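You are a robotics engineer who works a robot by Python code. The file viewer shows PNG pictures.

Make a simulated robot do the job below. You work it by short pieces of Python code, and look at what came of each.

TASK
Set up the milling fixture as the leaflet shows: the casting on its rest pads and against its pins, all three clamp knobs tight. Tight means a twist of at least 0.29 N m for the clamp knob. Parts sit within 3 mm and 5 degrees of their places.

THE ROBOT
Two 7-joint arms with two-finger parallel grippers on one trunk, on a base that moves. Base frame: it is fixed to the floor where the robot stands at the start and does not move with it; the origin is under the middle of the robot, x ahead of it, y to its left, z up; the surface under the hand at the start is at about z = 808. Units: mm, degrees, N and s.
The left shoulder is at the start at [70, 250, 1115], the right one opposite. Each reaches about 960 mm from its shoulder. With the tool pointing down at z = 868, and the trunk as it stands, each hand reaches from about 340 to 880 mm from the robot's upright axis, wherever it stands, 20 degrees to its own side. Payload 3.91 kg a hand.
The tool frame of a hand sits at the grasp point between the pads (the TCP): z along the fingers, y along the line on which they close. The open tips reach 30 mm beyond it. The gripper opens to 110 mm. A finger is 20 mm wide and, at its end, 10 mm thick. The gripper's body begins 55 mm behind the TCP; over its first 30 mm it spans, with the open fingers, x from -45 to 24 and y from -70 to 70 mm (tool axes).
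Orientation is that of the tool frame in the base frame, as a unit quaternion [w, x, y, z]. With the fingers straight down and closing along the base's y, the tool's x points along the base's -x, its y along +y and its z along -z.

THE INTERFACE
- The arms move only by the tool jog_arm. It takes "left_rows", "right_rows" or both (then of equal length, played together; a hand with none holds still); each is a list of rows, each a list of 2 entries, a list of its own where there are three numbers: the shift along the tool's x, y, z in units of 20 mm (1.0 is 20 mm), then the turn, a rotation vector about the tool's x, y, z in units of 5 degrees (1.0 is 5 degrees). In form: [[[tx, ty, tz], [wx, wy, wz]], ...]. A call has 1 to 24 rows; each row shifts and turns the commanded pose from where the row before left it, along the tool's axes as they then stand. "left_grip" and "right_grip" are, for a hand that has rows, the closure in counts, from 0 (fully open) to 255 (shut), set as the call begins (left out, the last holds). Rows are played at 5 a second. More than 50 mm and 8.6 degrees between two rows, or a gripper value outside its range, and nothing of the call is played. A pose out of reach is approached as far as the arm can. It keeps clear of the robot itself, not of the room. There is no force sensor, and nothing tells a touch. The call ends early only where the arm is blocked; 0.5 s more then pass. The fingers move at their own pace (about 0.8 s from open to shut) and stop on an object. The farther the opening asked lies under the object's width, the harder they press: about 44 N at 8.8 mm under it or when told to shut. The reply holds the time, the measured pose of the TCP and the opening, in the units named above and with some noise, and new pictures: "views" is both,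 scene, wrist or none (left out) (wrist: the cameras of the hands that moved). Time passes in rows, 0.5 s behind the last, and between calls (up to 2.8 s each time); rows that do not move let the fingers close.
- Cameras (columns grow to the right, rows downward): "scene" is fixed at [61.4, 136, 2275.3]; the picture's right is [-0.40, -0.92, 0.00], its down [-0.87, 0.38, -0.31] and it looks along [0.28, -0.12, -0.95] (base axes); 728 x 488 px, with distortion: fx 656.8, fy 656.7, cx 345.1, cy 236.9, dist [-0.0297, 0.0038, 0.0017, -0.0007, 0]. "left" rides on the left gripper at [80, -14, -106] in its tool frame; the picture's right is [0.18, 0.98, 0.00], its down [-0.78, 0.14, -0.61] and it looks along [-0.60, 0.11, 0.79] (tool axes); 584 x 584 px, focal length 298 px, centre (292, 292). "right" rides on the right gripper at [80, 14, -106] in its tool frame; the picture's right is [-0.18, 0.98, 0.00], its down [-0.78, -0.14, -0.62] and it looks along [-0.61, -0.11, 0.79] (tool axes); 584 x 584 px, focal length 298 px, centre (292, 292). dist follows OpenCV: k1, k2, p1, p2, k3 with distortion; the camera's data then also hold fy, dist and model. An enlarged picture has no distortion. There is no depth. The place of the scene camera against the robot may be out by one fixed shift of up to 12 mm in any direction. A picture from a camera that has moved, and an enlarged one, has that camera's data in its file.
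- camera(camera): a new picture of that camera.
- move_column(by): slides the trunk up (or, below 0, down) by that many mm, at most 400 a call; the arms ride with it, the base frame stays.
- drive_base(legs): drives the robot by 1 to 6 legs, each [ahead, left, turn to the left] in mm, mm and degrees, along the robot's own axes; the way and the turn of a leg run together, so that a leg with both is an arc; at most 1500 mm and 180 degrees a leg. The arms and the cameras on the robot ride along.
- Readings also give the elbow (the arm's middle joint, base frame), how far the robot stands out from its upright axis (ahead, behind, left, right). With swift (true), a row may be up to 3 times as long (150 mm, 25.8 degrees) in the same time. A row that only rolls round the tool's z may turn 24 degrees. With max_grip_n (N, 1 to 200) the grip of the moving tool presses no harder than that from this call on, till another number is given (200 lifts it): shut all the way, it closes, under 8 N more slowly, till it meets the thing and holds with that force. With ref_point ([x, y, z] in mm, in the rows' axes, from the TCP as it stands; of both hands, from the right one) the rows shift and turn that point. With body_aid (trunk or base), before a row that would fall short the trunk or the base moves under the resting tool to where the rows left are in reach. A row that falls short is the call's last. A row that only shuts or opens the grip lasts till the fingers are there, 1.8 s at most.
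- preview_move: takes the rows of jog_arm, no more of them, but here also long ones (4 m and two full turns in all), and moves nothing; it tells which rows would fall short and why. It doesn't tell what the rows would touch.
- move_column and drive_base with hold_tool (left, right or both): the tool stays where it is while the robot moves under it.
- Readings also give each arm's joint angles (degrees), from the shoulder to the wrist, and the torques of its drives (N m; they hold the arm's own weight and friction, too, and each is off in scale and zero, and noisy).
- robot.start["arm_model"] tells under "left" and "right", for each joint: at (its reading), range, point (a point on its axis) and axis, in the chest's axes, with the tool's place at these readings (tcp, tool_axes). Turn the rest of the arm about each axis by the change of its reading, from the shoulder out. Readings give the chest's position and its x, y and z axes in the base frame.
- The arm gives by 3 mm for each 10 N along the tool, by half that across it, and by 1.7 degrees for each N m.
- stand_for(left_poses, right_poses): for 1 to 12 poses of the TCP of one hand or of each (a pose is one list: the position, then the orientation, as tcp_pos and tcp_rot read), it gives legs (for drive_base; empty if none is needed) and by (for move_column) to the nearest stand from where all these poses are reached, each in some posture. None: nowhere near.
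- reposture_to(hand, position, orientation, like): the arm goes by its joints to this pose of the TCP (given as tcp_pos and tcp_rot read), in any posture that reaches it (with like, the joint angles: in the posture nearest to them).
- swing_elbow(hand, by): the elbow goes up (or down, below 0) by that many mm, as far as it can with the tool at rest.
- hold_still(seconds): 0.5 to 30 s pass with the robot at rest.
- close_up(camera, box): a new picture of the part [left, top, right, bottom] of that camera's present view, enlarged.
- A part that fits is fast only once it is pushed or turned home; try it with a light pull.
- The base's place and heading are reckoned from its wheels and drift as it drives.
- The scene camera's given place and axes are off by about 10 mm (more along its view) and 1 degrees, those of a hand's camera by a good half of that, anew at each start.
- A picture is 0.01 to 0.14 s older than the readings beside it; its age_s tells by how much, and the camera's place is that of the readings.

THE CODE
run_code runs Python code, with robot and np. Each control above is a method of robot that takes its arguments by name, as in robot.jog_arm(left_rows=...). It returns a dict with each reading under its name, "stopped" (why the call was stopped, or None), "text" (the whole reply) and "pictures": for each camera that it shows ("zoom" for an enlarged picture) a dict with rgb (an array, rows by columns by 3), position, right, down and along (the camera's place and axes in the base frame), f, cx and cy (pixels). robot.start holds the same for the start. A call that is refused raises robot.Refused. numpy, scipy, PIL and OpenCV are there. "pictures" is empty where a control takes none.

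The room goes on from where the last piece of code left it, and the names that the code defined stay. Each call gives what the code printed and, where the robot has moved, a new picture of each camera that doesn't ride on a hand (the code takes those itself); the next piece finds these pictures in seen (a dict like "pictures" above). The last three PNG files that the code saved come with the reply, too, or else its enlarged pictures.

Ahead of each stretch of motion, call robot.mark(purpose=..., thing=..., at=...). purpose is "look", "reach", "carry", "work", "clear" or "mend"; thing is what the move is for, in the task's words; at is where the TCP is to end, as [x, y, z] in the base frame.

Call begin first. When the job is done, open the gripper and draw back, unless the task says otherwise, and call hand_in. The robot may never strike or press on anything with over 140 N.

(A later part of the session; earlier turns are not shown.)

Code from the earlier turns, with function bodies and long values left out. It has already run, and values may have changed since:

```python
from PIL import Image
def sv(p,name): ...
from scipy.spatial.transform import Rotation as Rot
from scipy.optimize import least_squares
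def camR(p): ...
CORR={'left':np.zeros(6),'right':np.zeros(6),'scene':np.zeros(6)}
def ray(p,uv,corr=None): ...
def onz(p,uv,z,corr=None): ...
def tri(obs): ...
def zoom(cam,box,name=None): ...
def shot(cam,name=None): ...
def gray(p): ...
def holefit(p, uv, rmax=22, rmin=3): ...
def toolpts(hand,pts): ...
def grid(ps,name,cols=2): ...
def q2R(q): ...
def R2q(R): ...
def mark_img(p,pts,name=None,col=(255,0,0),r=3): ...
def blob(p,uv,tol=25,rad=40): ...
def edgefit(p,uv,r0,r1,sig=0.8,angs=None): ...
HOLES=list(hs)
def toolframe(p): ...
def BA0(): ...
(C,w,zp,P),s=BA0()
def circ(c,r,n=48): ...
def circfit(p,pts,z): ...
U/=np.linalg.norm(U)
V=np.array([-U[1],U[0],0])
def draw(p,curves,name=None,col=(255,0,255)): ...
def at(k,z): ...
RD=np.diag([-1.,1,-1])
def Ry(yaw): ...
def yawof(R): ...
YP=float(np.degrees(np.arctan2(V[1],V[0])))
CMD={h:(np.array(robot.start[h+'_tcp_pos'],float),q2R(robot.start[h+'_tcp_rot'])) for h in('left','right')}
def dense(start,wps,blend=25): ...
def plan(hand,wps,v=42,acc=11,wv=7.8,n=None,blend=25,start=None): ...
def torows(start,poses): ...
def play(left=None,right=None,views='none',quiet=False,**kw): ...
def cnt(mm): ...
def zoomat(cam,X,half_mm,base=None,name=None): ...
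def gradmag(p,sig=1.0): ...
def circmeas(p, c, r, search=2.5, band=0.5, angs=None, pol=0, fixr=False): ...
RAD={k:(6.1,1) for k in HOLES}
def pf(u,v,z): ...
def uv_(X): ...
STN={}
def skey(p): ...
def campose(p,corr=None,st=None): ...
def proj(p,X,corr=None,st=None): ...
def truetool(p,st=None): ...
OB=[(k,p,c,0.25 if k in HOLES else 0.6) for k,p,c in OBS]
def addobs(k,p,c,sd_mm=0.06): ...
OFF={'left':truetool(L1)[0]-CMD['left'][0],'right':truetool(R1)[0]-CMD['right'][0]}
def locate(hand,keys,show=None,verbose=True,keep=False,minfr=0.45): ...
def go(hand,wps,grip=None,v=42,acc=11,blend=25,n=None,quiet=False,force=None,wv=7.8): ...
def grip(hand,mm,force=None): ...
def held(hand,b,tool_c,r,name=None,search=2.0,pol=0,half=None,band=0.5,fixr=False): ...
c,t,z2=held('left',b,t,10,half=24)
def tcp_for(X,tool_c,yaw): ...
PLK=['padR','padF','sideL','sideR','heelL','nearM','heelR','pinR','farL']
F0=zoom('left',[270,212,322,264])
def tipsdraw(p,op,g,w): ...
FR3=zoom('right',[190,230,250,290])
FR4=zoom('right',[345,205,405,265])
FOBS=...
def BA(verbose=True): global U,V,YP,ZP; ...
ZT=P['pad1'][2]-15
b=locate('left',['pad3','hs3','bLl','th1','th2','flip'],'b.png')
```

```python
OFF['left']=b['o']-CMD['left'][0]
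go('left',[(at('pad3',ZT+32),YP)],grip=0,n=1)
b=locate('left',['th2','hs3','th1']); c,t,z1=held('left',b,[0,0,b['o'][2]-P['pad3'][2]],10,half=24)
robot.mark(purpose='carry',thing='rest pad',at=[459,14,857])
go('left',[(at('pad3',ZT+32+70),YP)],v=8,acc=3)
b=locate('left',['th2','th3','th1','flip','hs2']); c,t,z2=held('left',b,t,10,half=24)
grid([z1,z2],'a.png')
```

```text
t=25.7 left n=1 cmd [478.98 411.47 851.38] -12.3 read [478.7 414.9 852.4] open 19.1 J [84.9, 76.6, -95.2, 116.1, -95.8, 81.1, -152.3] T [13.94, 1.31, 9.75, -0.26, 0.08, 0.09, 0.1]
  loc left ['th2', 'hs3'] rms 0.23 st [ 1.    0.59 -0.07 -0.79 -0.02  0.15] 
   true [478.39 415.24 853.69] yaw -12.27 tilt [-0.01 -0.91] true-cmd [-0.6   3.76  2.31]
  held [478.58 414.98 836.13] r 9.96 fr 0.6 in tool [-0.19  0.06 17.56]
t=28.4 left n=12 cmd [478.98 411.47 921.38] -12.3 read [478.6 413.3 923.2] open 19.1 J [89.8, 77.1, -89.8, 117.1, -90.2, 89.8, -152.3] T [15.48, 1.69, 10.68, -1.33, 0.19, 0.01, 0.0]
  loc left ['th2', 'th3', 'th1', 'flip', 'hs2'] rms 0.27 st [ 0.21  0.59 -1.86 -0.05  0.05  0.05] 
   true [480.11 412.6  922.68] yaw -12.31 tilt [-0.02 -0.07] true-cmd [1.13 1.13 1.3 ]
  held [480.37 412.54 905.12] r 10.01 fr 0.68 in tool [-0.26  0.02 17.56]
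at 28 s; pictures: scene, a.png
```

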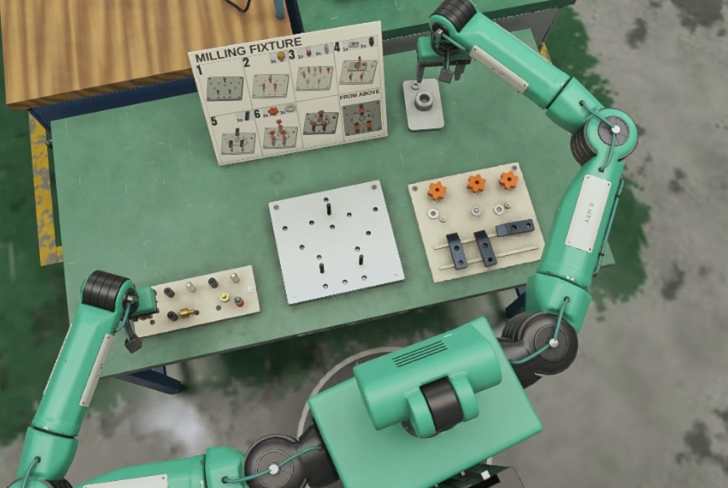

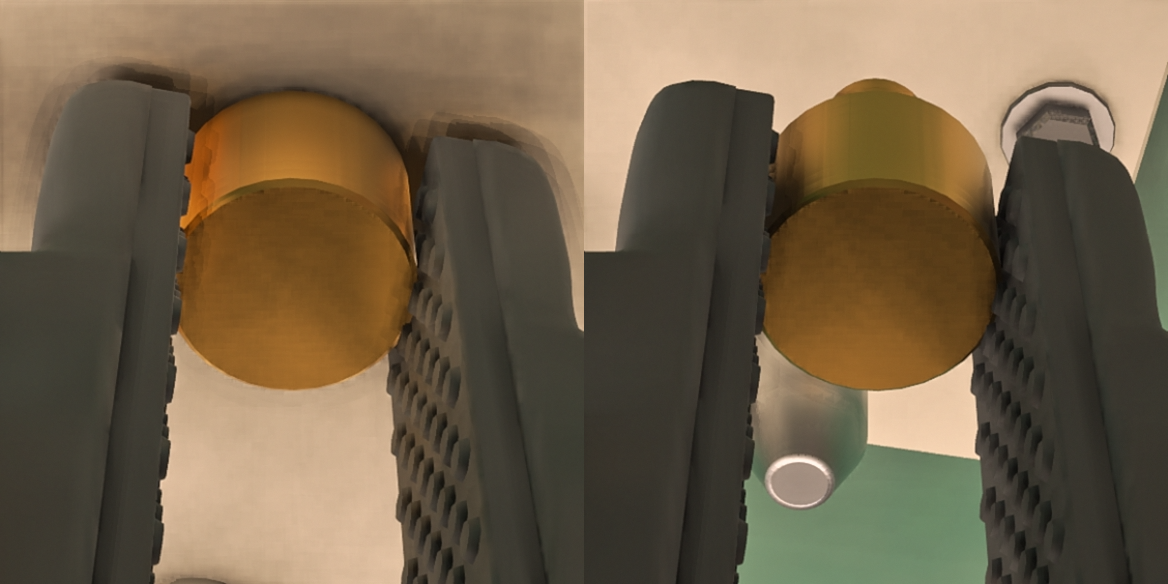

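```python
HT=t.copy(); OFF['left']=np.array([-0.4,0.8,1.3])
tg=tcp_for(at('padL',ZP+4+29),HT,YP); print(tg)
go('left',[(np.r_[tg[:2],925],YP,35),(tg,YP)],v=24,acc=5)
b=locate('left',PLK,keep=True); c,t,z=held('left',b,HT,10,half=26); print(c-P['padL'])
draw(z,[circ(c,10),circ(P['padL'],6.2),circ(c-[0,0,14.5],10.5),circ(c-[0,0,28],5)],'a.png')
```

```text
[458.83  14.11 875.87]
t=34.1 left n=24 cmd [459.23  13.31 874.57] -12.3 read [460.   15.2 876.1] open 19.1 J [86.1, 22.6, -93.7, 114.1, -95.8, 86.6, -100.6] T [23.7, 1.43, 11.26, -0.26, 0.12, -0.1, 0.03]
  loc left ['padR', 'padF', 'sideR', 'heelL', 'nearM', 'heelR', 'pinR'] rms 0.01 st [-0.03  0.02 -0.16  0.01  0.02  0.03] 
   true [459.43  14.43 875.83] yaw -12.38 tilt [0.04 0.02] true-cmd [0.2  1.12 1.26]
  held [459.71  14.43 858.26] r 10.02 fr 0.58 in tool [-0.26  0.05 17.56]
[ 0.62  0.36 32.96]
at 34 s; pictures: scene, a.png
```

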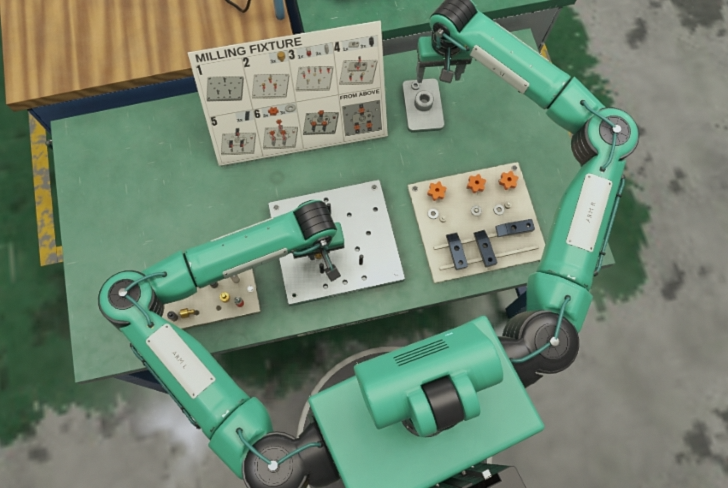

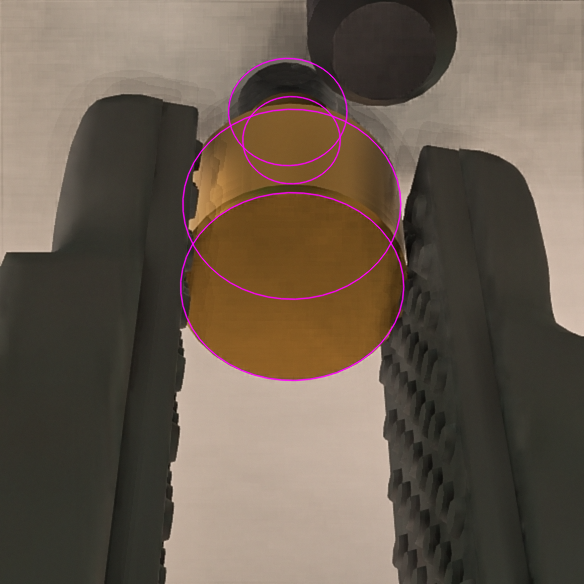

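```python
def nudge(hand,d,v=6,acc=3,n=None,grip=None,first=None,quiet=False,dyaw=0,force=None):
    p=CMD[hand][0]+OFF[hand]; R=Rot.from_euler('z',dyaw,degrees=True).as_matrix()@CMD[hand][1]
    w=[(p+np.array(d,float),R)]
    if first is not None: w=[(p+np.array(first,float),R,1.0)]+w
    return go(hand,w,v=v,acc=acc,n=n,grip=grip,quiet=quiet,force=force)
robot.mark(purpose='work',thing='rest pad',at=[459,14,857])
e=P['padL']-c; dz=(ZP+15-4)-c[2]
nudge('left',[e[0],e[1],dz],first=[e[0],e[1],-2],v=4,acc=2)
b=locate('left',PLK); c,t,z=held('left',b,t,10,half=26); print(c-P['padL'])
draw(z,[circ(c,10),circ(P['padL'],10.5)],'a.png')
```

```text
t=35.8 left n=8 cmd [458.62  12.94 852.61] -12.3 read [458.3  13.3 857.9] open 19.1 J [84.6, 22.5, -94.9, 113.6, -97.7, 85.5, -100.7] T [19.79, 1.56, 6.72, -0.87, -0.03, 0.05, -0.05]
  loc left ['padR', 'padF', 'sideR', 'heelL', 'nearM', 'heelR'] rms 0.01 st [ 0.06 -1.3   1.04 -0.   -0.    0.09] 
   true [458.88  14.16 858.91] yaw -12.41 tilt [ 0.05 -0.01] true-cmd [0.26 1.21 6.29]
  held [459.15  14.17 841.34] r 10.03 fr 0.54 in tool [-0.25  0.07 17.56]
[ 0.06  0.1  16.04]
at 36 s; pictures: scene, a.png
```

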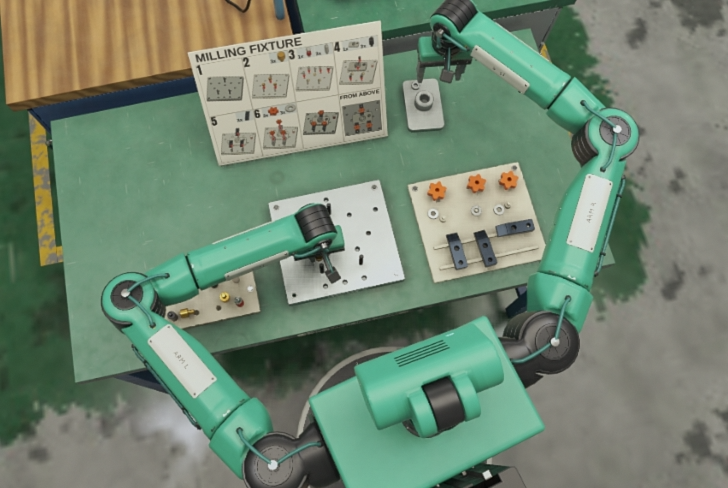

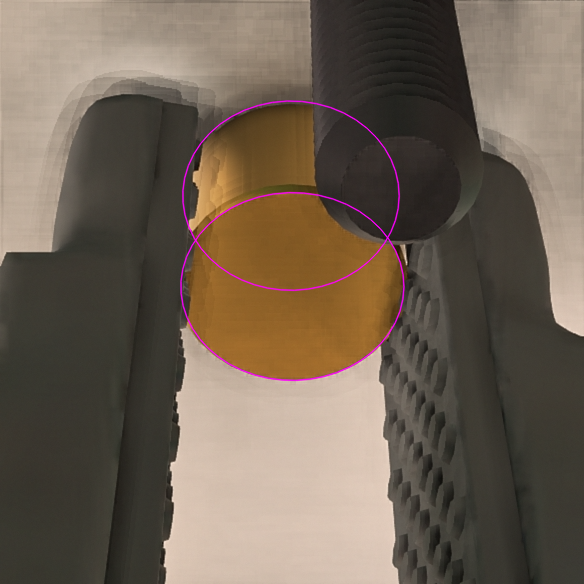

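```python
zz=zoomat('left',P['padL']+[-4,0,3],14,b)
def enh(p,g=0.6):
    a=np.asarray(p['rgb'] if isinstance(p,dict) else p).astype(float)/255; return (255*np.clip(a/np.percentile(a,99.5),0,1)**g).astype(np.uint8)
grid([enh(zz),enh(z),enh(z2),enh(z1)],'a.png')
```

```text
at 36 s; pictures: a.png
```

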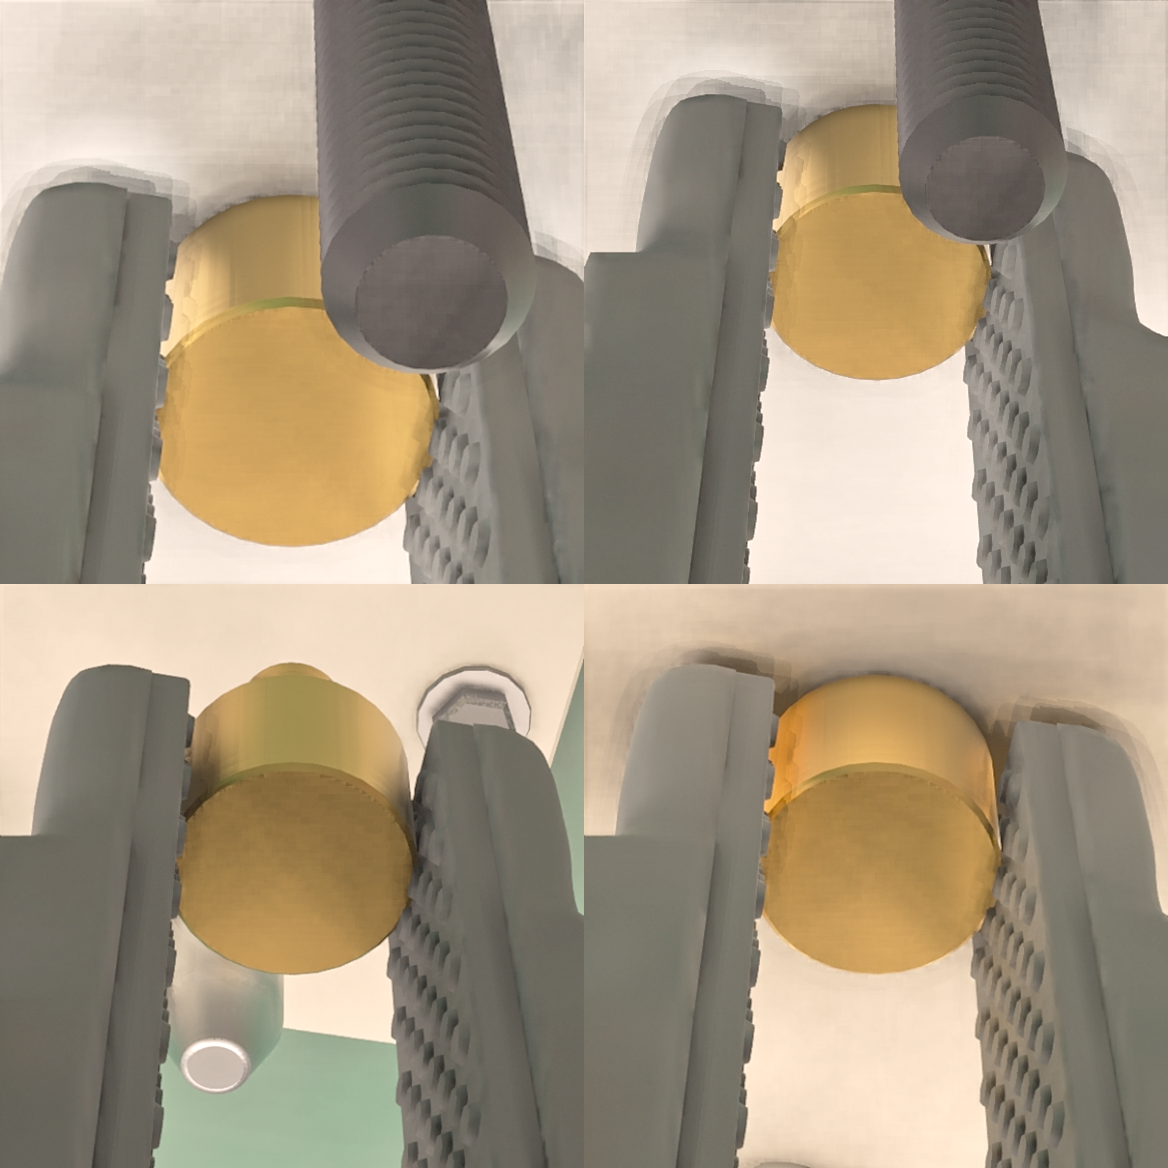

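```python
ZT=P['pad1'][2]-16
for k in('th1','th2','th3'): P[k][2]=ZT
z_press=b['o'][2]
nudge('left',[0,0,(b['o'][2]-CMD['left'][0][2]-1.26)+1.5],n=2)
b=locate('left',PLK); c,t,z=held('left',b,t,10,half=26); print('rise',b['o'][2]-z_press,c-P['padL'])
```

```text
t=36.5 left n=2 cmd [458.62  12.94 859.15] -12.3 read [458.9  14.4 860.2] open 19.1 J [84.7, 22.4, -94.8, 113.7, -97.5, 85.7, -100.5] T [24.26, -0.14, 10.91, -0.15, 0.04, -0.03, 0.11]
  loc left ['padR', 'padF', 'sideR', 'heelL', 'nearM', 'heelR'] rms 0.02 st [ 0.48 -0.07 -0.73  0.05  0.   -0.05] 
   true [459.06  13.84 859.5 ] yaw -12.34 tilt [0.02 0.02] true-cmd [0.44 0.89 0.35]
  held [459.31  13.84 841.93] r 10.04 fr 0.54 in tool [-0.25  0.05 17.56]
rise 0.5917712096346577 [ 0.22 -0.22 16.63]
at 37 s; pictures: scene, 220_zoom.png, 221_zoom.png, 222_zoom.png
```

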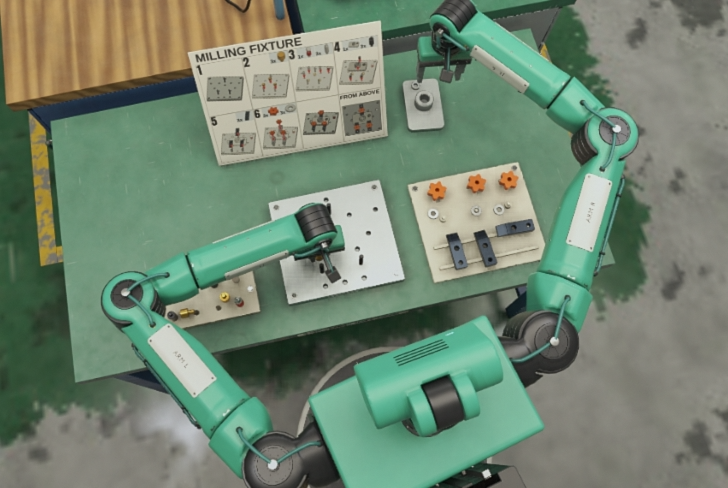

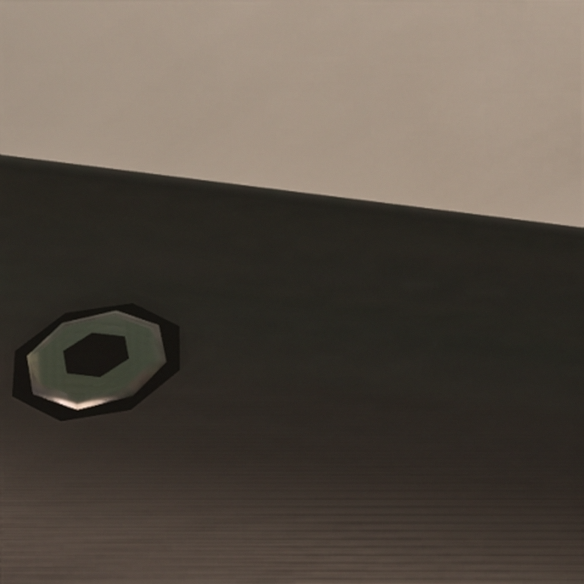

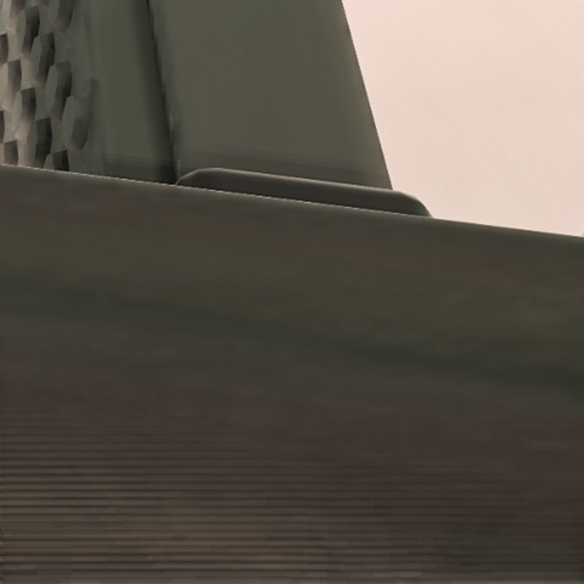

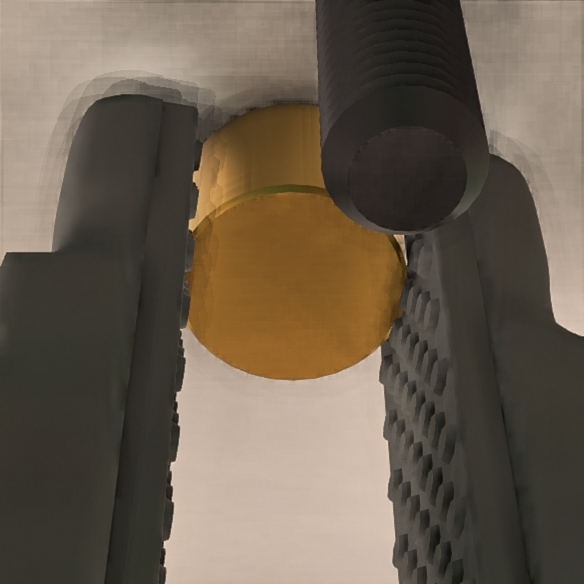

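```python
def locate2(hand,keys,**kw):
    b=locate(hand,keys,**kw); return b
def blank(): Image.fromarray(np.zeros((8,8,3),np.uint8)).save('z.png')
nudge('left',[0,0,1.5],n=1)
b=locate('left',PLK[:7]); c,t,z=held('left',b,t,10,half=26); print('rise',b['o'][2]-z_press,c-P['padL']); blank()
```

```text
t=37.0 left n=1 cmd [458.62  12.94 860.65] -12.3 read [459.   14.2 862. ] open 19.1 J [84.9, 22.5, -94.6, 113.7, -97.3, 85.8, -100.6] T [24.09, 1.01, 11.03, -0.12, -0.11, 0.24, 0.09]
  loc left ['padR', 'padF', 'sideR', 'heelL', 'nearM', 'heelR'] rms 0.01 st [ 1.03  0.85  0.22  0.02  0.01 -0.01] 
   true [459.19  14.13 862.04] yaw -12.39 tilt [ 0.01 -0.01] true-cmd [0.57 1.19 1.39]
  held [459.46  14.12 844.48] r 10.02 fr 0.57 in tool [-0.27  0.04 17.56]
rise 3.1348748347999162 [ 0.37  0.05 19.17]
at 37 s; pictures: scene, z.png
```

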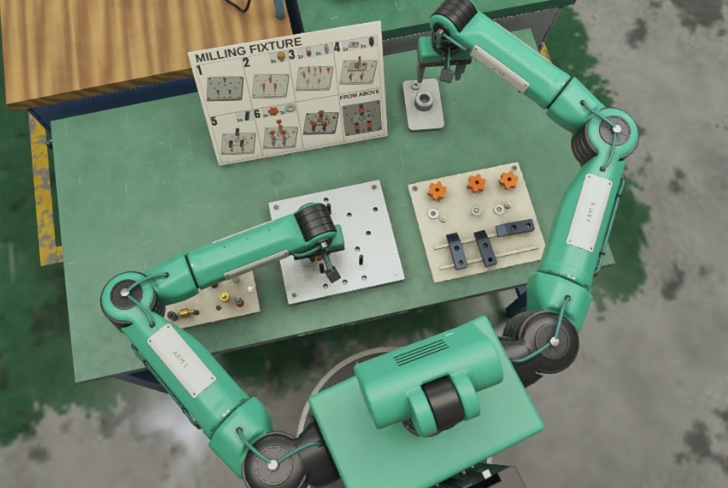

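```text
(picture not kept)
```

```python
robot.mark(purpose='mend',thing='rest pad',at=[459,14,859])
e=P['padL']-c; p0=CMD['left'][0]+OFF['left']+[e[0],e[1],0]; top=c[2]-ZP
go('left',[(p0+[0,0,32-top],YP,0)],v=6,acc=4)
go('left',[(p0+[0,0,16-top-12],YP,0)],v=5,acc=4)
b=locate('left',PLK[:7]); c,t,z=held('left',b,t,10,half=26); print(c-P['padL']); z_press=b['o'][2]
sv(z,'a.png')
```

```text
t=38.0 left n=4 cmd [458.25  12.89 873.47] -12.3 read [458.9  12.6 875.4] open 19.1 J [85.9, 22.5, -93.6, 114.2, -95.9, 86.7, -100.4] T [24.09, 0.21, 11.44, -0.36, 0.13, 0.12, -0.02]
t=39.7 left n=7 cmd [458.25  12.89 845.47] -12.3 read [458.7  14.7 855.3] open 19.3 J [85.5, 22.4, -95.7, 113.6, -97.3, 84.8, -100.6] T [14.51, 0.16, 2.32, -2.38, -0.28, -0.37, -0.09]
  loc left ['padR', 'padF', 'sideR', 'heelL', 'nearM', 'heelR'] rms 0.01 st [ 0.52  0.66 -0.45  0.01  0.01 -0.01] 
   true [458.67  13.84 857.13] yaw -12.41 tilt [ 0.32 -0.1 ] true-cmd [ 0.42  0.94 11.65]
  held [460.03  13.85 839.57] r 10.17 fr 0.53 in tool [-1.22  0.32 17.57]
[ 0.94 -0.21 14.26]
at 40 s; pictures: scene, a.png
```

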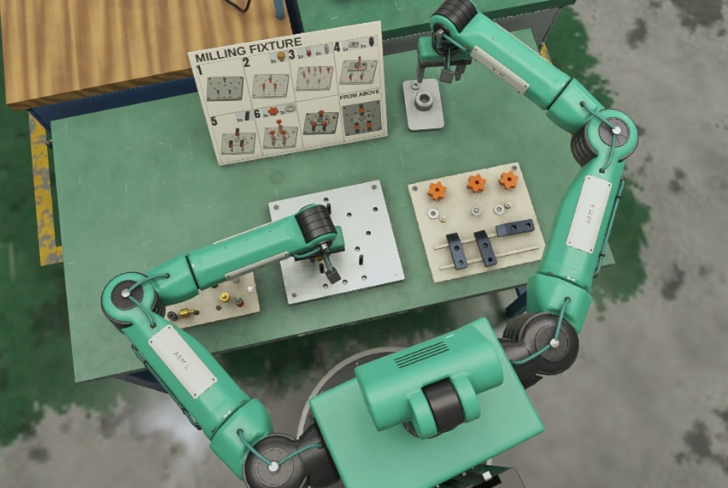

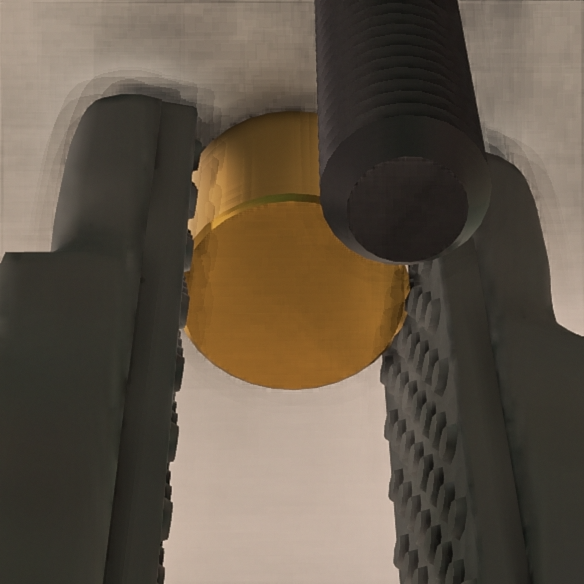

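```python
robot.mark(purpose='work',thing='rest pad',at=[459,14,859])
c,t,z=held('left',b,[0,0,b['o'][2]-ZP-16],10,half=26); print(c-P['padL'])
nudge('left',[0,0,(b['o'][2]-CMD['left'][0][2]-1.3)+2.0],v=6,acc=5)
b=locate('left',PLK[:7]); c,t,z=held('left',b,t,10,half=26); print('rise',b['o'][2]-z_press,c-P['padL']); sv(z,'a.png')
```

```text
held [458.87  13.91 841.31] r 10.03 fr 0.49 in tool [-0.09  0.12 15.82]
[-0.22 -0.16 16.  ]
t=40.8 left n=4 cmd [458.25  12.89 857.83] -12.3 read [459.1  11.8 857.8] open 19.3 J [85.8, 22.3, -95.5, 113.7, -96.7, 85.2, -100.4] T [24.24, -0.58, 11.21, 0.45, -0.01, -0.47, 0.04]
  loc left ['padR', 'padF', 'sideR', 'heelL', 'nearM', 'heelR'] rms 0.01 st [-0.06 -0.25  0.78  0.03 -0.    0.02] 
   true [459.16  13.61 858.96] yaw -12.36 tilt [-0.   0.1] true-cmd [0.91 0.72 1.14]
  held [459.32  13.76 843.14] r 10.03 fr 0.57 in tool [-0.13  0.16 15.82]
rise 1.8353783610718892 [ 0.23 -0.3  17.84]
at 41 s; pictures: scene, a.png
```

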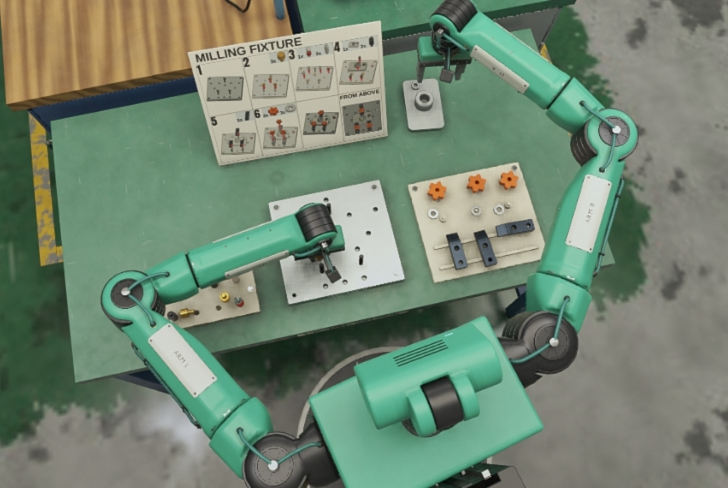

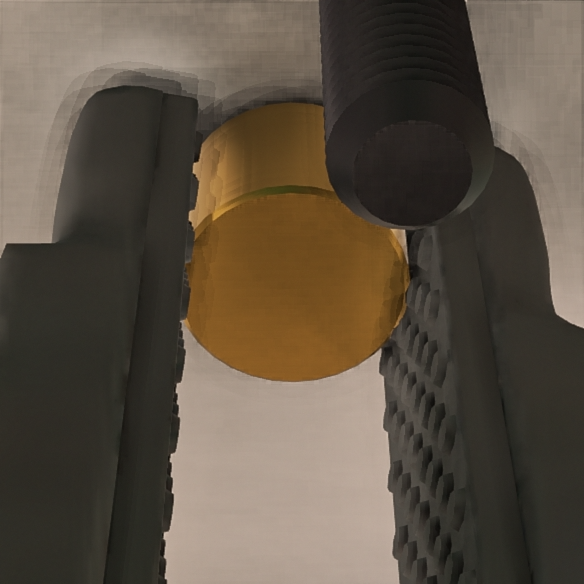

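```python
zs=zoom('scene',[168,298,208,328])
def axes(z,x):
    z=np.array(z,float); z/=np.linalg.norm(z); x=np.array(x,float); x-=z*(x@z); x/=np.linalg.norm(x); return np.stack([x,np.cross(z,x),z],1)
def circ3(c,r,n,N=48):
    R=axes(n,[0.3,0.2,0.9] if abs(n[2])<0.9 else [1,0,0]); a=np.linspace(0,2*np.pi,N,endpoint=False); return np.array(c,float)+r*(np.outer(np.cos(a),R[:,0])+np.outer(np.sin(a),R[:,1]))
sv(zs,'a.png')
def prev(left=None,right=None):
    a={}; N=max(len(w) for w in(left,right) if w)
    for h,w in(('left',left),('right',right)):
        if w:
            ps=[(np.array(p,float),Ry(R) if np.isscalar(R) else R) for p,R in w]; ps+=[ps[-1]]*(N-len(ps)); a[h+'_rows']=torows(CMD[h],ps)
    print(robot.preview_move(**a)['text'])
H1=np.array([500,60,985.]); RL1=axes(U,-V); RR1=axes(-U,-V)
# H1: the pad's shoulder
lw=[(at('padL',930),YP),(at('flip',930),YP+25),(at('flip',868),YP+25),(at('flip',940),YP+25),(H1-U*31.5,RL1)]
rw=[(CMD['right'][0],CMD['right'][1])]*3+[([600,-300,1000],-20),(H1+U*75,RR1),(H1+U*33,RR1)]
prev(lw,rw)
```

```text
every row is in reach
at 41 s; pictures: scene, a.png
```

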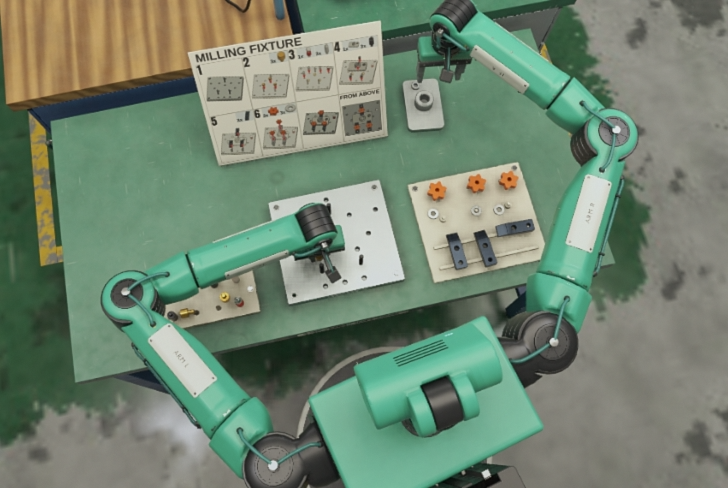

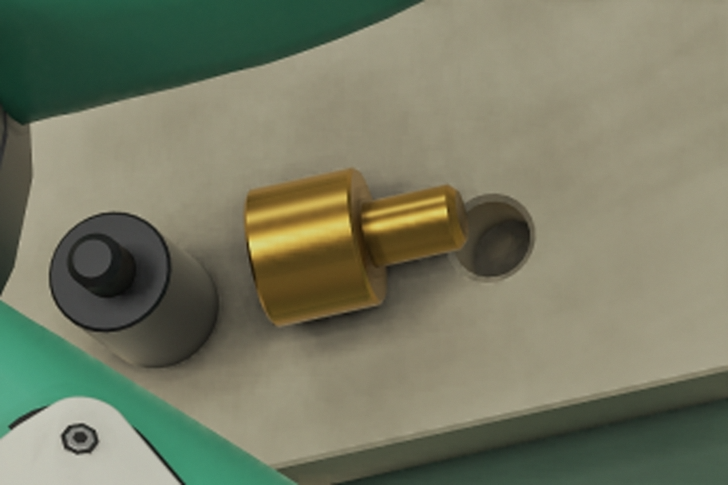

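```python
a0=onz(zs,(259,259),ZT+10.5); a1=onz(zs,(367,235),ZT+10.5); a2=onz(zs,(457,217),ZT+10.5); print(uv_(a0),uv_(a1),uv_(a2))
S2=(a2-a0)/np.linalg.norm(a2-a0); SH2=a1.copy(); print(S2,np.degrees(np.arctan2(S2[1],S2[0])))
nudge('left',[0,0,-2.8],n=1)
robot.mark(purpose='clear',thing='rest pad',at=[459,14,925])
grip('left',30)
robot.mark(purpose='mend',thing='fallen rest pad',at=[461,244,868])
OFF['left']=np.array([0.4,1.0,1.3])
go('left',[(at('padL',918),YP,30),(at('flip',918),YP+25,30),(at('flip',869.5),YP+25)])
b=locate('left',['flip','th1','th2','bLr','hs1'],'b.png'); shot('left','a.png')
```

```text
[-371.91    6.44  830.65] [-355.69    6.54  830.65] [-342.21    6.32  830.65]
[-0.22 -0.98  0.  ] -102.51427660581417
t=41.2 left n=1 cmd [458.25  12.89 855.03] -12.3 read [458.9  13.5 857. ] open 19.3 J [85.7, 22.3, -95.6, 113.6, -96.9, 85.0, -100.4] T [23.28, 0.11, 10.33, 0.01, 0.03, -0.44, 0.04]
t=41.8 left n=1 cmd [458.25  12.89 855.03] -12.3 read [459.8  13.  856.5] open 30.2 J [85.6, 22.2, -95.6, 113.5, -96.9, 85.1, -100.4] T [23.5, 1.07, 10.33, 0.42, 0.13, -0.08, 0.0]
t=44.9 left n=12 cmd [460.95 243.38 868.2 ] 12.7 read [460.1 246.6 871. ] open 30.2 J [86.4, 58.1, -94.7, 125.4, -96.3, 84.7, -99.8] T [18.19, 0.87, 9.6, 0.0, 0.09, 0.06, 0.13]
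  loc left ['flip', 'th1', 'th2', 'bLr', 'hs1'] rms 0.25 st [ 0.39 -0.85 -0.29 -0.01  0.05 -0.01] 
   true [460.93 245.93 870.56] yaw 12.53 tilt [-0.01 -0.03] true-cmd [-0.03  2.55  2.36]
at 45 s; pictures: scene, b.png, a.png
```

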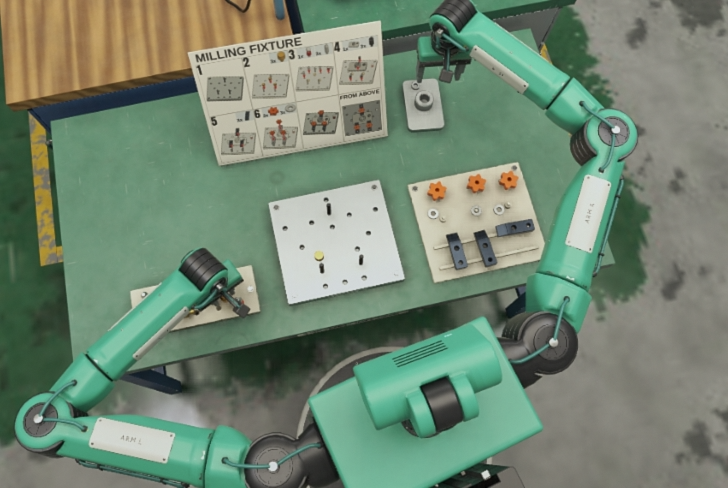

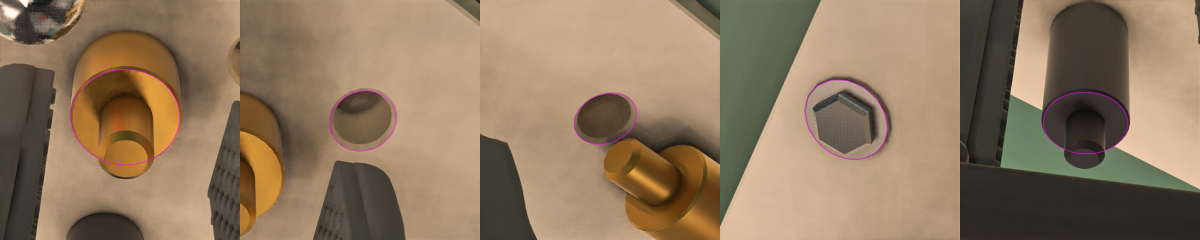

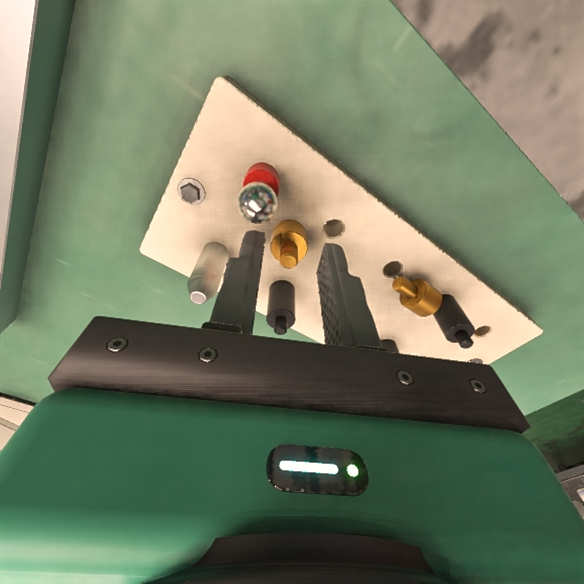

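```python
c,t,z=held('left',b,b['Rt'].T@(P['flip']-b['o']),10)
OFF['left']=b['o']-CMD['left'][0]
go('left',[(np.r_[c[:2],P['flip'][2]+31.8],YP+25)],n=1)
grip('left',0)
b=locate('left',['th1','th2','bLr','hs1']); c,t,z1=held('left',b,[0,0,b['o'][2]-P['flip'][2]],10,half=24)
nudge('left',[0,0,62],v=9,acc=3)
b=locate('left',['th1','th2','bLr','hs1','pin1']); c,t,z2=held('left',b,t,10,half=24); TF1=t.copy()
grid([z1,z2],'a.png')
```

```text
held [461.19 244.13 836.25] r 10.07 fr 0.56 in tool [ 0.13 -1.79 34.3 ]
t=45.6 left n=1 cmd [461.22 241.58 865.7 ] 12.7 read [460.3 244.7 866.2] open 30.2 J [86.0, 57.6, -94.9, 125.2, -96.8, 84.4, -99.4] T [18.63, 1.71, 9.76, -0.17, 0.09, 0.05, 0.13]
t=46.1 left n=1 cmd [461.22 241.58 865.7 ] 12.7 read [460.2 245.2 866.4] open 8.4 J [86.0, 57.6, -94.8, 125.2, -96.6, 84.5, -99.2] T [18.26, 2.61, 9.05, 0.23, 0.22, -0.03, 0.01]
  loc left ['th1', 'th2', 'bLr'] rms 0.06 st [ 1.04  0.58 -0.39  0.   -0.01  0.01] 
   true [461.18 243.18 867.32] yaw 12.83 tilt [-0.13 -0.  ] true-cmd [-0.04  1.59  1.62]
  held [460.75 242.84 836.26] r 10.01 fr 0.38 in tool [ 0.42 -0.25 31.07]
t=48.6 left n=11 cmd [461.22 241.58 927.7 ] 12.7 read [461.3 243.5 928.8] open 8.4 J [91.1, 57.9, -90.2, 125.8, -89.2, 90.2, -99.2] T [18.56, -0.08, 10.25, -1.35, 0.12, 0.04, 0.05]
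  loc left ['th1', 'th2', 'bLr', 'pin1'] rms 0.14 st [-0.08 -0.9  -1.69  0.03 -0.02  0.04] 
   true [461.22 242.68 929.26] yaw 12.84 tilt [-0.1   0.03] true-cmd [0.   1.1  1.56]
  held [460.78 242.3  898.19] r 9.93 fr 0.29 in tool [ 0.46 -0.3  31.07]
at 49 s; pictures: scene, a.png
```

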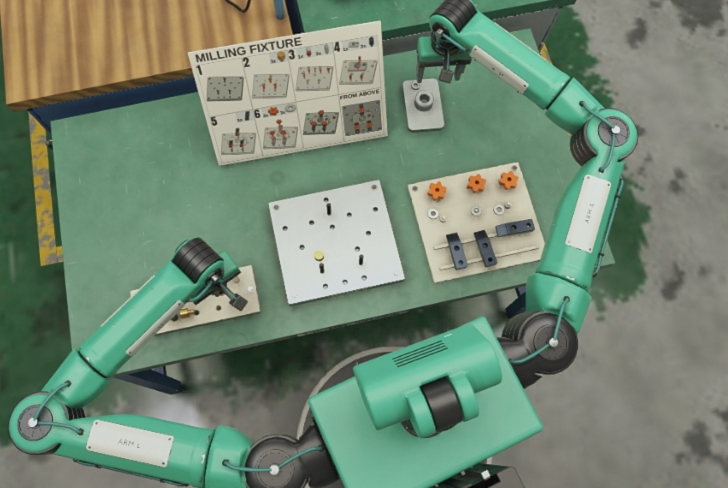

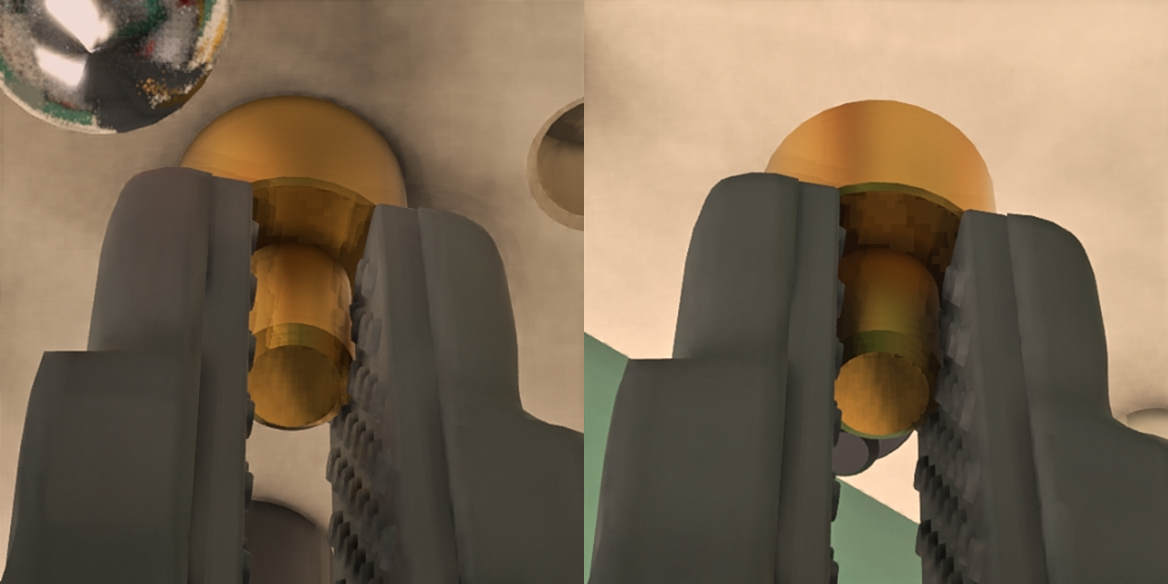

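```python
robot.mark(purpose='mend',thing='fallen rest pad',at=[float(x) for x in np.round(H1-U*31)])
OFF['right']=np.array([-0.5,-0.5,5.0])
N=18
pl=plan('left',[(H1-U*31-OFF['left'],RL1)],n=N,acc=7); pr=plan('right',[(H1+U*70-OFF['right'],RR1)],n=N,acc=7)
print(robot.preview_move(left_rows=torows(CMD['left'],pl),right_rows=torows(CMD['right'],pr))['text'])
r=play(left=pl,right=pr,right_grip=cnt(34))
bl=shot('left','a.png'); br=shot('right','b.png')
for p in (bl,br): o,R=toolframe(p); print(o,R[:,2],R[:,0],o-CMD[p['cam']][0])
```

```text
every row is in reach
t=52.7 left n=18 cmd [506.62  87.74 982.64] -180.0 read [505.9  89.4 984.8] open 8.4 J [46.2, 47.2, -51.8, 107.1, -34.1, 55.1, -166.9] T [20.37, 7.1, 9.42, 3.22, 0.92, -0.19, 0.02]
t=52.7 right n=18 cmd [485.62  -7.9  980.  ] -19.5 read [485.1  -8.6 982.5] open 34.9 J [53.2, 48.0, -69.6, 124.0, -64.2, 9.9, -139.8] T [22.22, 3.88, 11.92, 2.74, 0.08, -0.82, 0.06]
[506.33  89.73 986.83] [-0.21 -0.98 -0.  ] [-0.98  0.21  0.  ] [-0.29  1.99  4.19]
[484.15  -7.27 982.03] [ 0.21  0.98 -0.  ] [-0.98  0.21  0.  ] [-1.47  0.63  2.03]
at 53 s; pictures: scene, a.png, b.png
```

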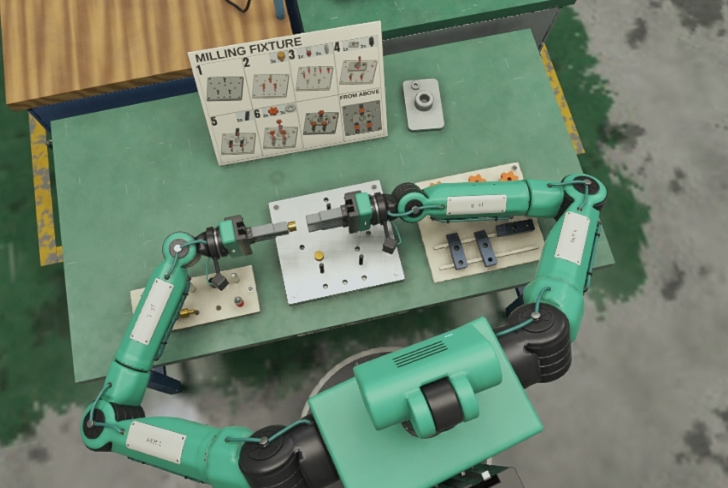

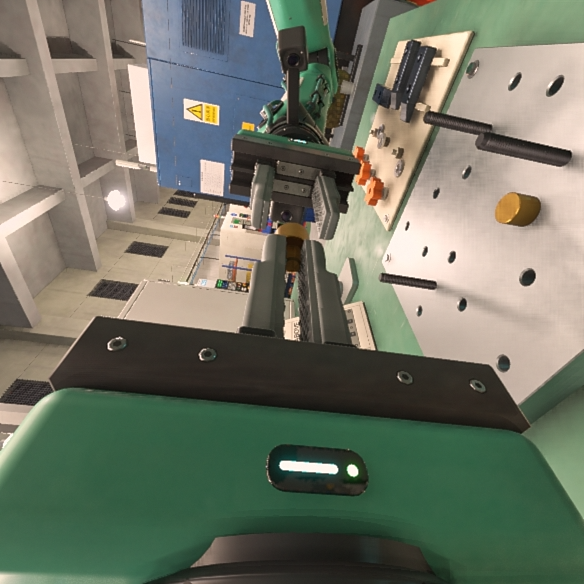

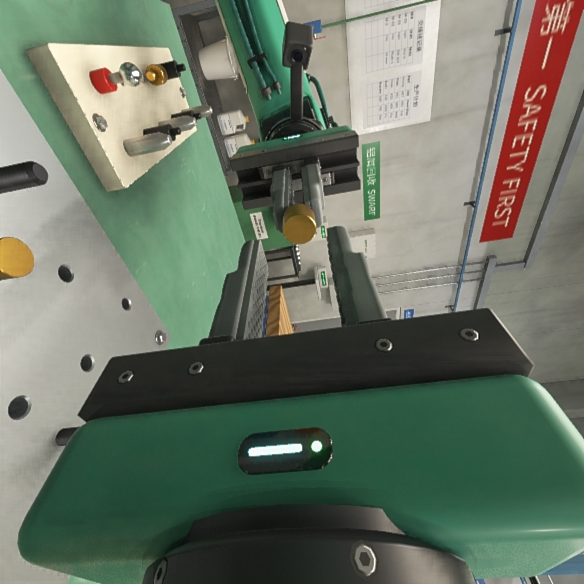

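```python
for k in HOLES: RAD[k]=(6.2,0)
bl=locate('left',['heelL','nearM','heelR','sideL','pinL','padF','padR','pinR','farL','heelF'],keep=True,minfr=.4)
br=locate('right',['sideL','farL','pinL','padF'],keep=True,minfr=.4)
for k in HOLES: RAD[k]=(6.2,1)
def toolpic(p,b):
    # the same picture, with its camera given in a frame whose z runs against the tool's z
    o,R=campose(p); F=b['Rt']@RD; q={k:p[k] for k in('rgb','f','cx','cy')}; Rq=F.T@R
    q.update(cam='fix',position=F.T@(o-b['o']),right=Rq[:,0],down=Rq[:,1],along=Rq[:,2]); q['_R']=Rq; q['_k']=None; q['_t']=None
    return q
CORR['fix']=np.zeros(6)
def heldT(hand,b,tc,r,search=2.5,half=None,pol=0,band=.5,name=None):
    tc=np.array(tc,float); z=zoomat(hand,b['o']+b['Rt']@tc,half or r+12,b); q=toolpic(z,b)
    c,r_,sd,fr=circmeas(q,RD@tc,r,search=search,pol=pol,band=band); t=RD@c
    cam=RD@q['position']; t2=cam+(t-cam)*r/r_
    print('  in tool',t,'r',round(r_,3),'fr',round(fr,2),'by size',t2)
    if name: draw(q,[circ(c,r_)],name)
    return t,t2,z
top=bl['o']+bl['Rt']@(TF1+[0,0,16]); tc=br['Rt'].T@(top-br['o']); print(tc)
t,t2,z=heldT('right',br,tc,10,search=4,name='a.png')
ZL_tray=zoom('left',[345,25,480,235],'b.png')
```

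```text
loc left ['nearM', 'heelR', 'sideL', 'pinL', 'padF', 'padR', 'pinR', 'farL', 'heelF'] rms 0.01 st [ 0.04 -0.18 -1.59  0.1   0.09 -0.02] 
   true [506.37  89.55 985.24] yaw 17.86 tilt [-12.02 -56.02] true-cmd [-0.25  1.81  2.59]
  loc right ['sideL', 'farL', 'pinL'] rms 0.02 st [ 0.56 -1.25  0.63  0.02  0.01 -0.05] 
   true [484.72  -8.51 982.66] yaw -36.45 tilt [12.08 56.01] true-cmd [-0.9  -0.61  2.66]
[-0.08  2.77 53.35]
  in tool [-0.87  2.32 53.35] r 10.099 fr 0.67 by size [-0.03  2.42 51.71]
at 53 s; pictures: a.png, b.png
```

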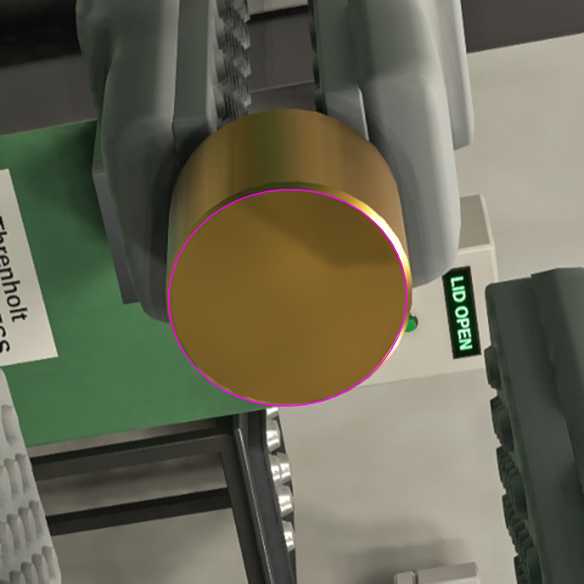

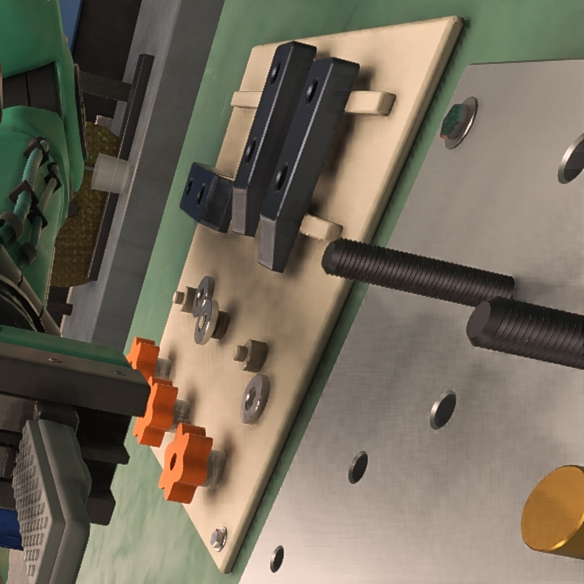

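```python
ZLa=zoom('left',[365,140,425,215]); ZLb=zoom('left',[365,105,425,165]); ZLc=zoom('left',[370,35,450,125]); ZLcast=zoom('left',[325,245,385,310])
d=br['Rt']@np.array([-0.2,2.4,52.2-17.0])
nudge('right',d,first=br['Rt']@np.array([-0.2,2.4,10]),v=10,acc=5)
br=locate('right',['sideL','farL','pinL','padF']); t,t2,z=heldT('right',br,[0,0,17],10,search=3,half=24,name='a.png')
zoom('scene',[265,200,345,250],'b.png')
```

```text
t=54.2 right n=6 cmd [493.24  26.47 982.36] -19.4 read [492.9  24.2 983.9] open 34.9 J [62.4, 44.0, -79.7, 121.8, -68.2, 3.3, -133.3] T [23.93, 2.32, 11.5, 2.44, 0.08, -0.77, -0.08]
  loc right ['sideL', 'farL'] rms 0.04 st [-0.69 -0.48  0.38 -0.    0.01 -0.04] 
   true [492.53  25.68 984.85] yaw -34.97 tilt [11.99 56.03] true-cmd [-0.71 -0.79  2.49]
  in tool [ 0.36  0.67 17.  ] r 9.935 fr 0.57 by size [-0.19  0.59 17.86]
at 54 s; pictures: scene, a.png, b.png
```

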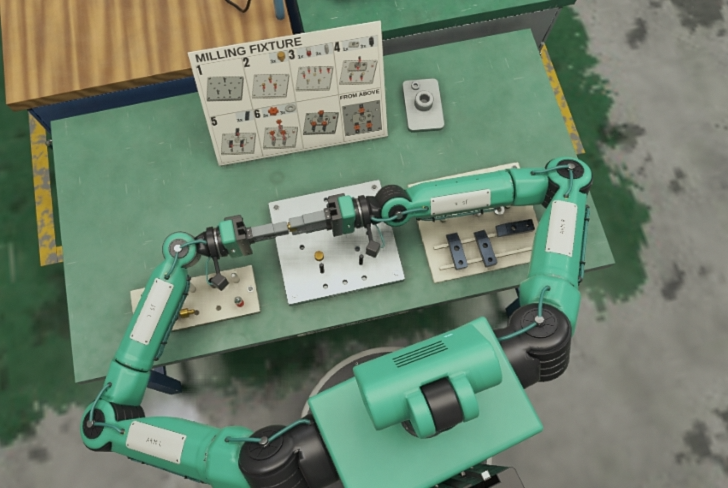

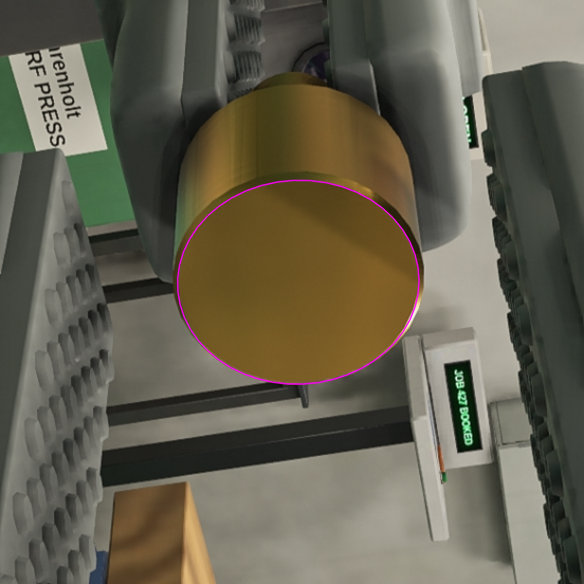

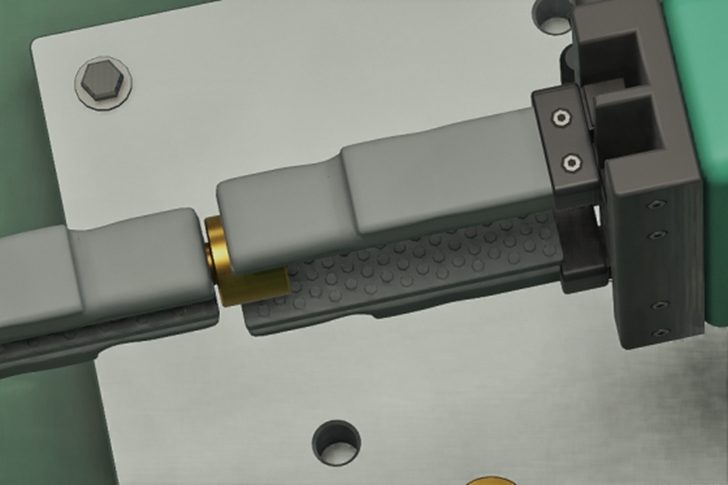

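```python
grip('right',0)
grip('left',32)
br=locate('right',['sideL','farL','pinL','padF']); t,t2,z=heldT('right',br,[0,0,17.8],10,search=2,half=24,name='a.png'); TR=t2.copy()
g2=SH2+S2*11.7; Y2=float(np.degrees(np.arctan2(-S2[1],-S2[0])))
OFF['left']=np.array([0.1,1.5,1.8]); OFF['right']=np.array([-0.7,-0.6,3.0])
tg=tcp_for(at('padR',ZP+5+30),TR,YP)
N=22
pl=plan('left',[(H1-U*65-OFF['left'],RL1,15),(np.r_[g2[:2],940]-OFF['left'],Y2,35),(np.r_[g2[:2],ZT+34]-OFF['left'],Y2)],n=N+2,acc=9)
pr=plan('right',[(H1+U*60-OFF['right'],RR1,15),(np.r_[tg[:2],940]-OFF['right'],YP,30),(tg-OFF['right'],YP)],n=N+2,acc=7)
for ps,h in((pl,'left'),(pr,'right')):
    rw=np.array(torows(CMD[h],ps)); print(np.linalg.norm(rw[:,0],axis=1).max()*20,np.linalg.norm(rw[:,1],axis=1).max()*5)
print(robot.preview_move(left_rows=torows(CMD['left'],pl),right_rows=torows(CMD['right'],pr))['text'])
```

```text
t=54.8 right n=1 cmd [493.24  26.47 982.36] -19.4 read [493.3  24.4 984. ] open 19.3 J [62.3, 44.0, -79.5, 121.7, -68.2, 3.5, -133.4] T [22.73, 2.26, 11.93, 2.07, 0.02, -0.55, 0.0]
t=55.4 left n=1 cmd [506.62  87.74 982.64] -180.0 read [505.7  89.4 984.9] open 31.6 J [46.3, 47.2, -51.8, 107.2, -34.1, 55.0, -166.9] T [18.95, 6.52, 10.22, 2.74, 0.86, -0.12, -0.01]
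  loc right ['sideL', 'farL'] rms 0.04 st [-0.66 -0.41  0.35 -0.    0.01 -0.04] 
   true [493.    26.08 984.4 ] yaw -46.12 tilt [11.96 56.04] true-cmd [-0.24 -0.39  2.04]
  in tool [ 0.11  0.06 17.8 ] r 9.993 fr 0.61 by size [ 0.05  0.05 17.89]
29.793793475097484 7.548744366591915
19.625346933849737 6.1169198679796
every row is in reach
at 55 s; pictures: scene, a.png
```

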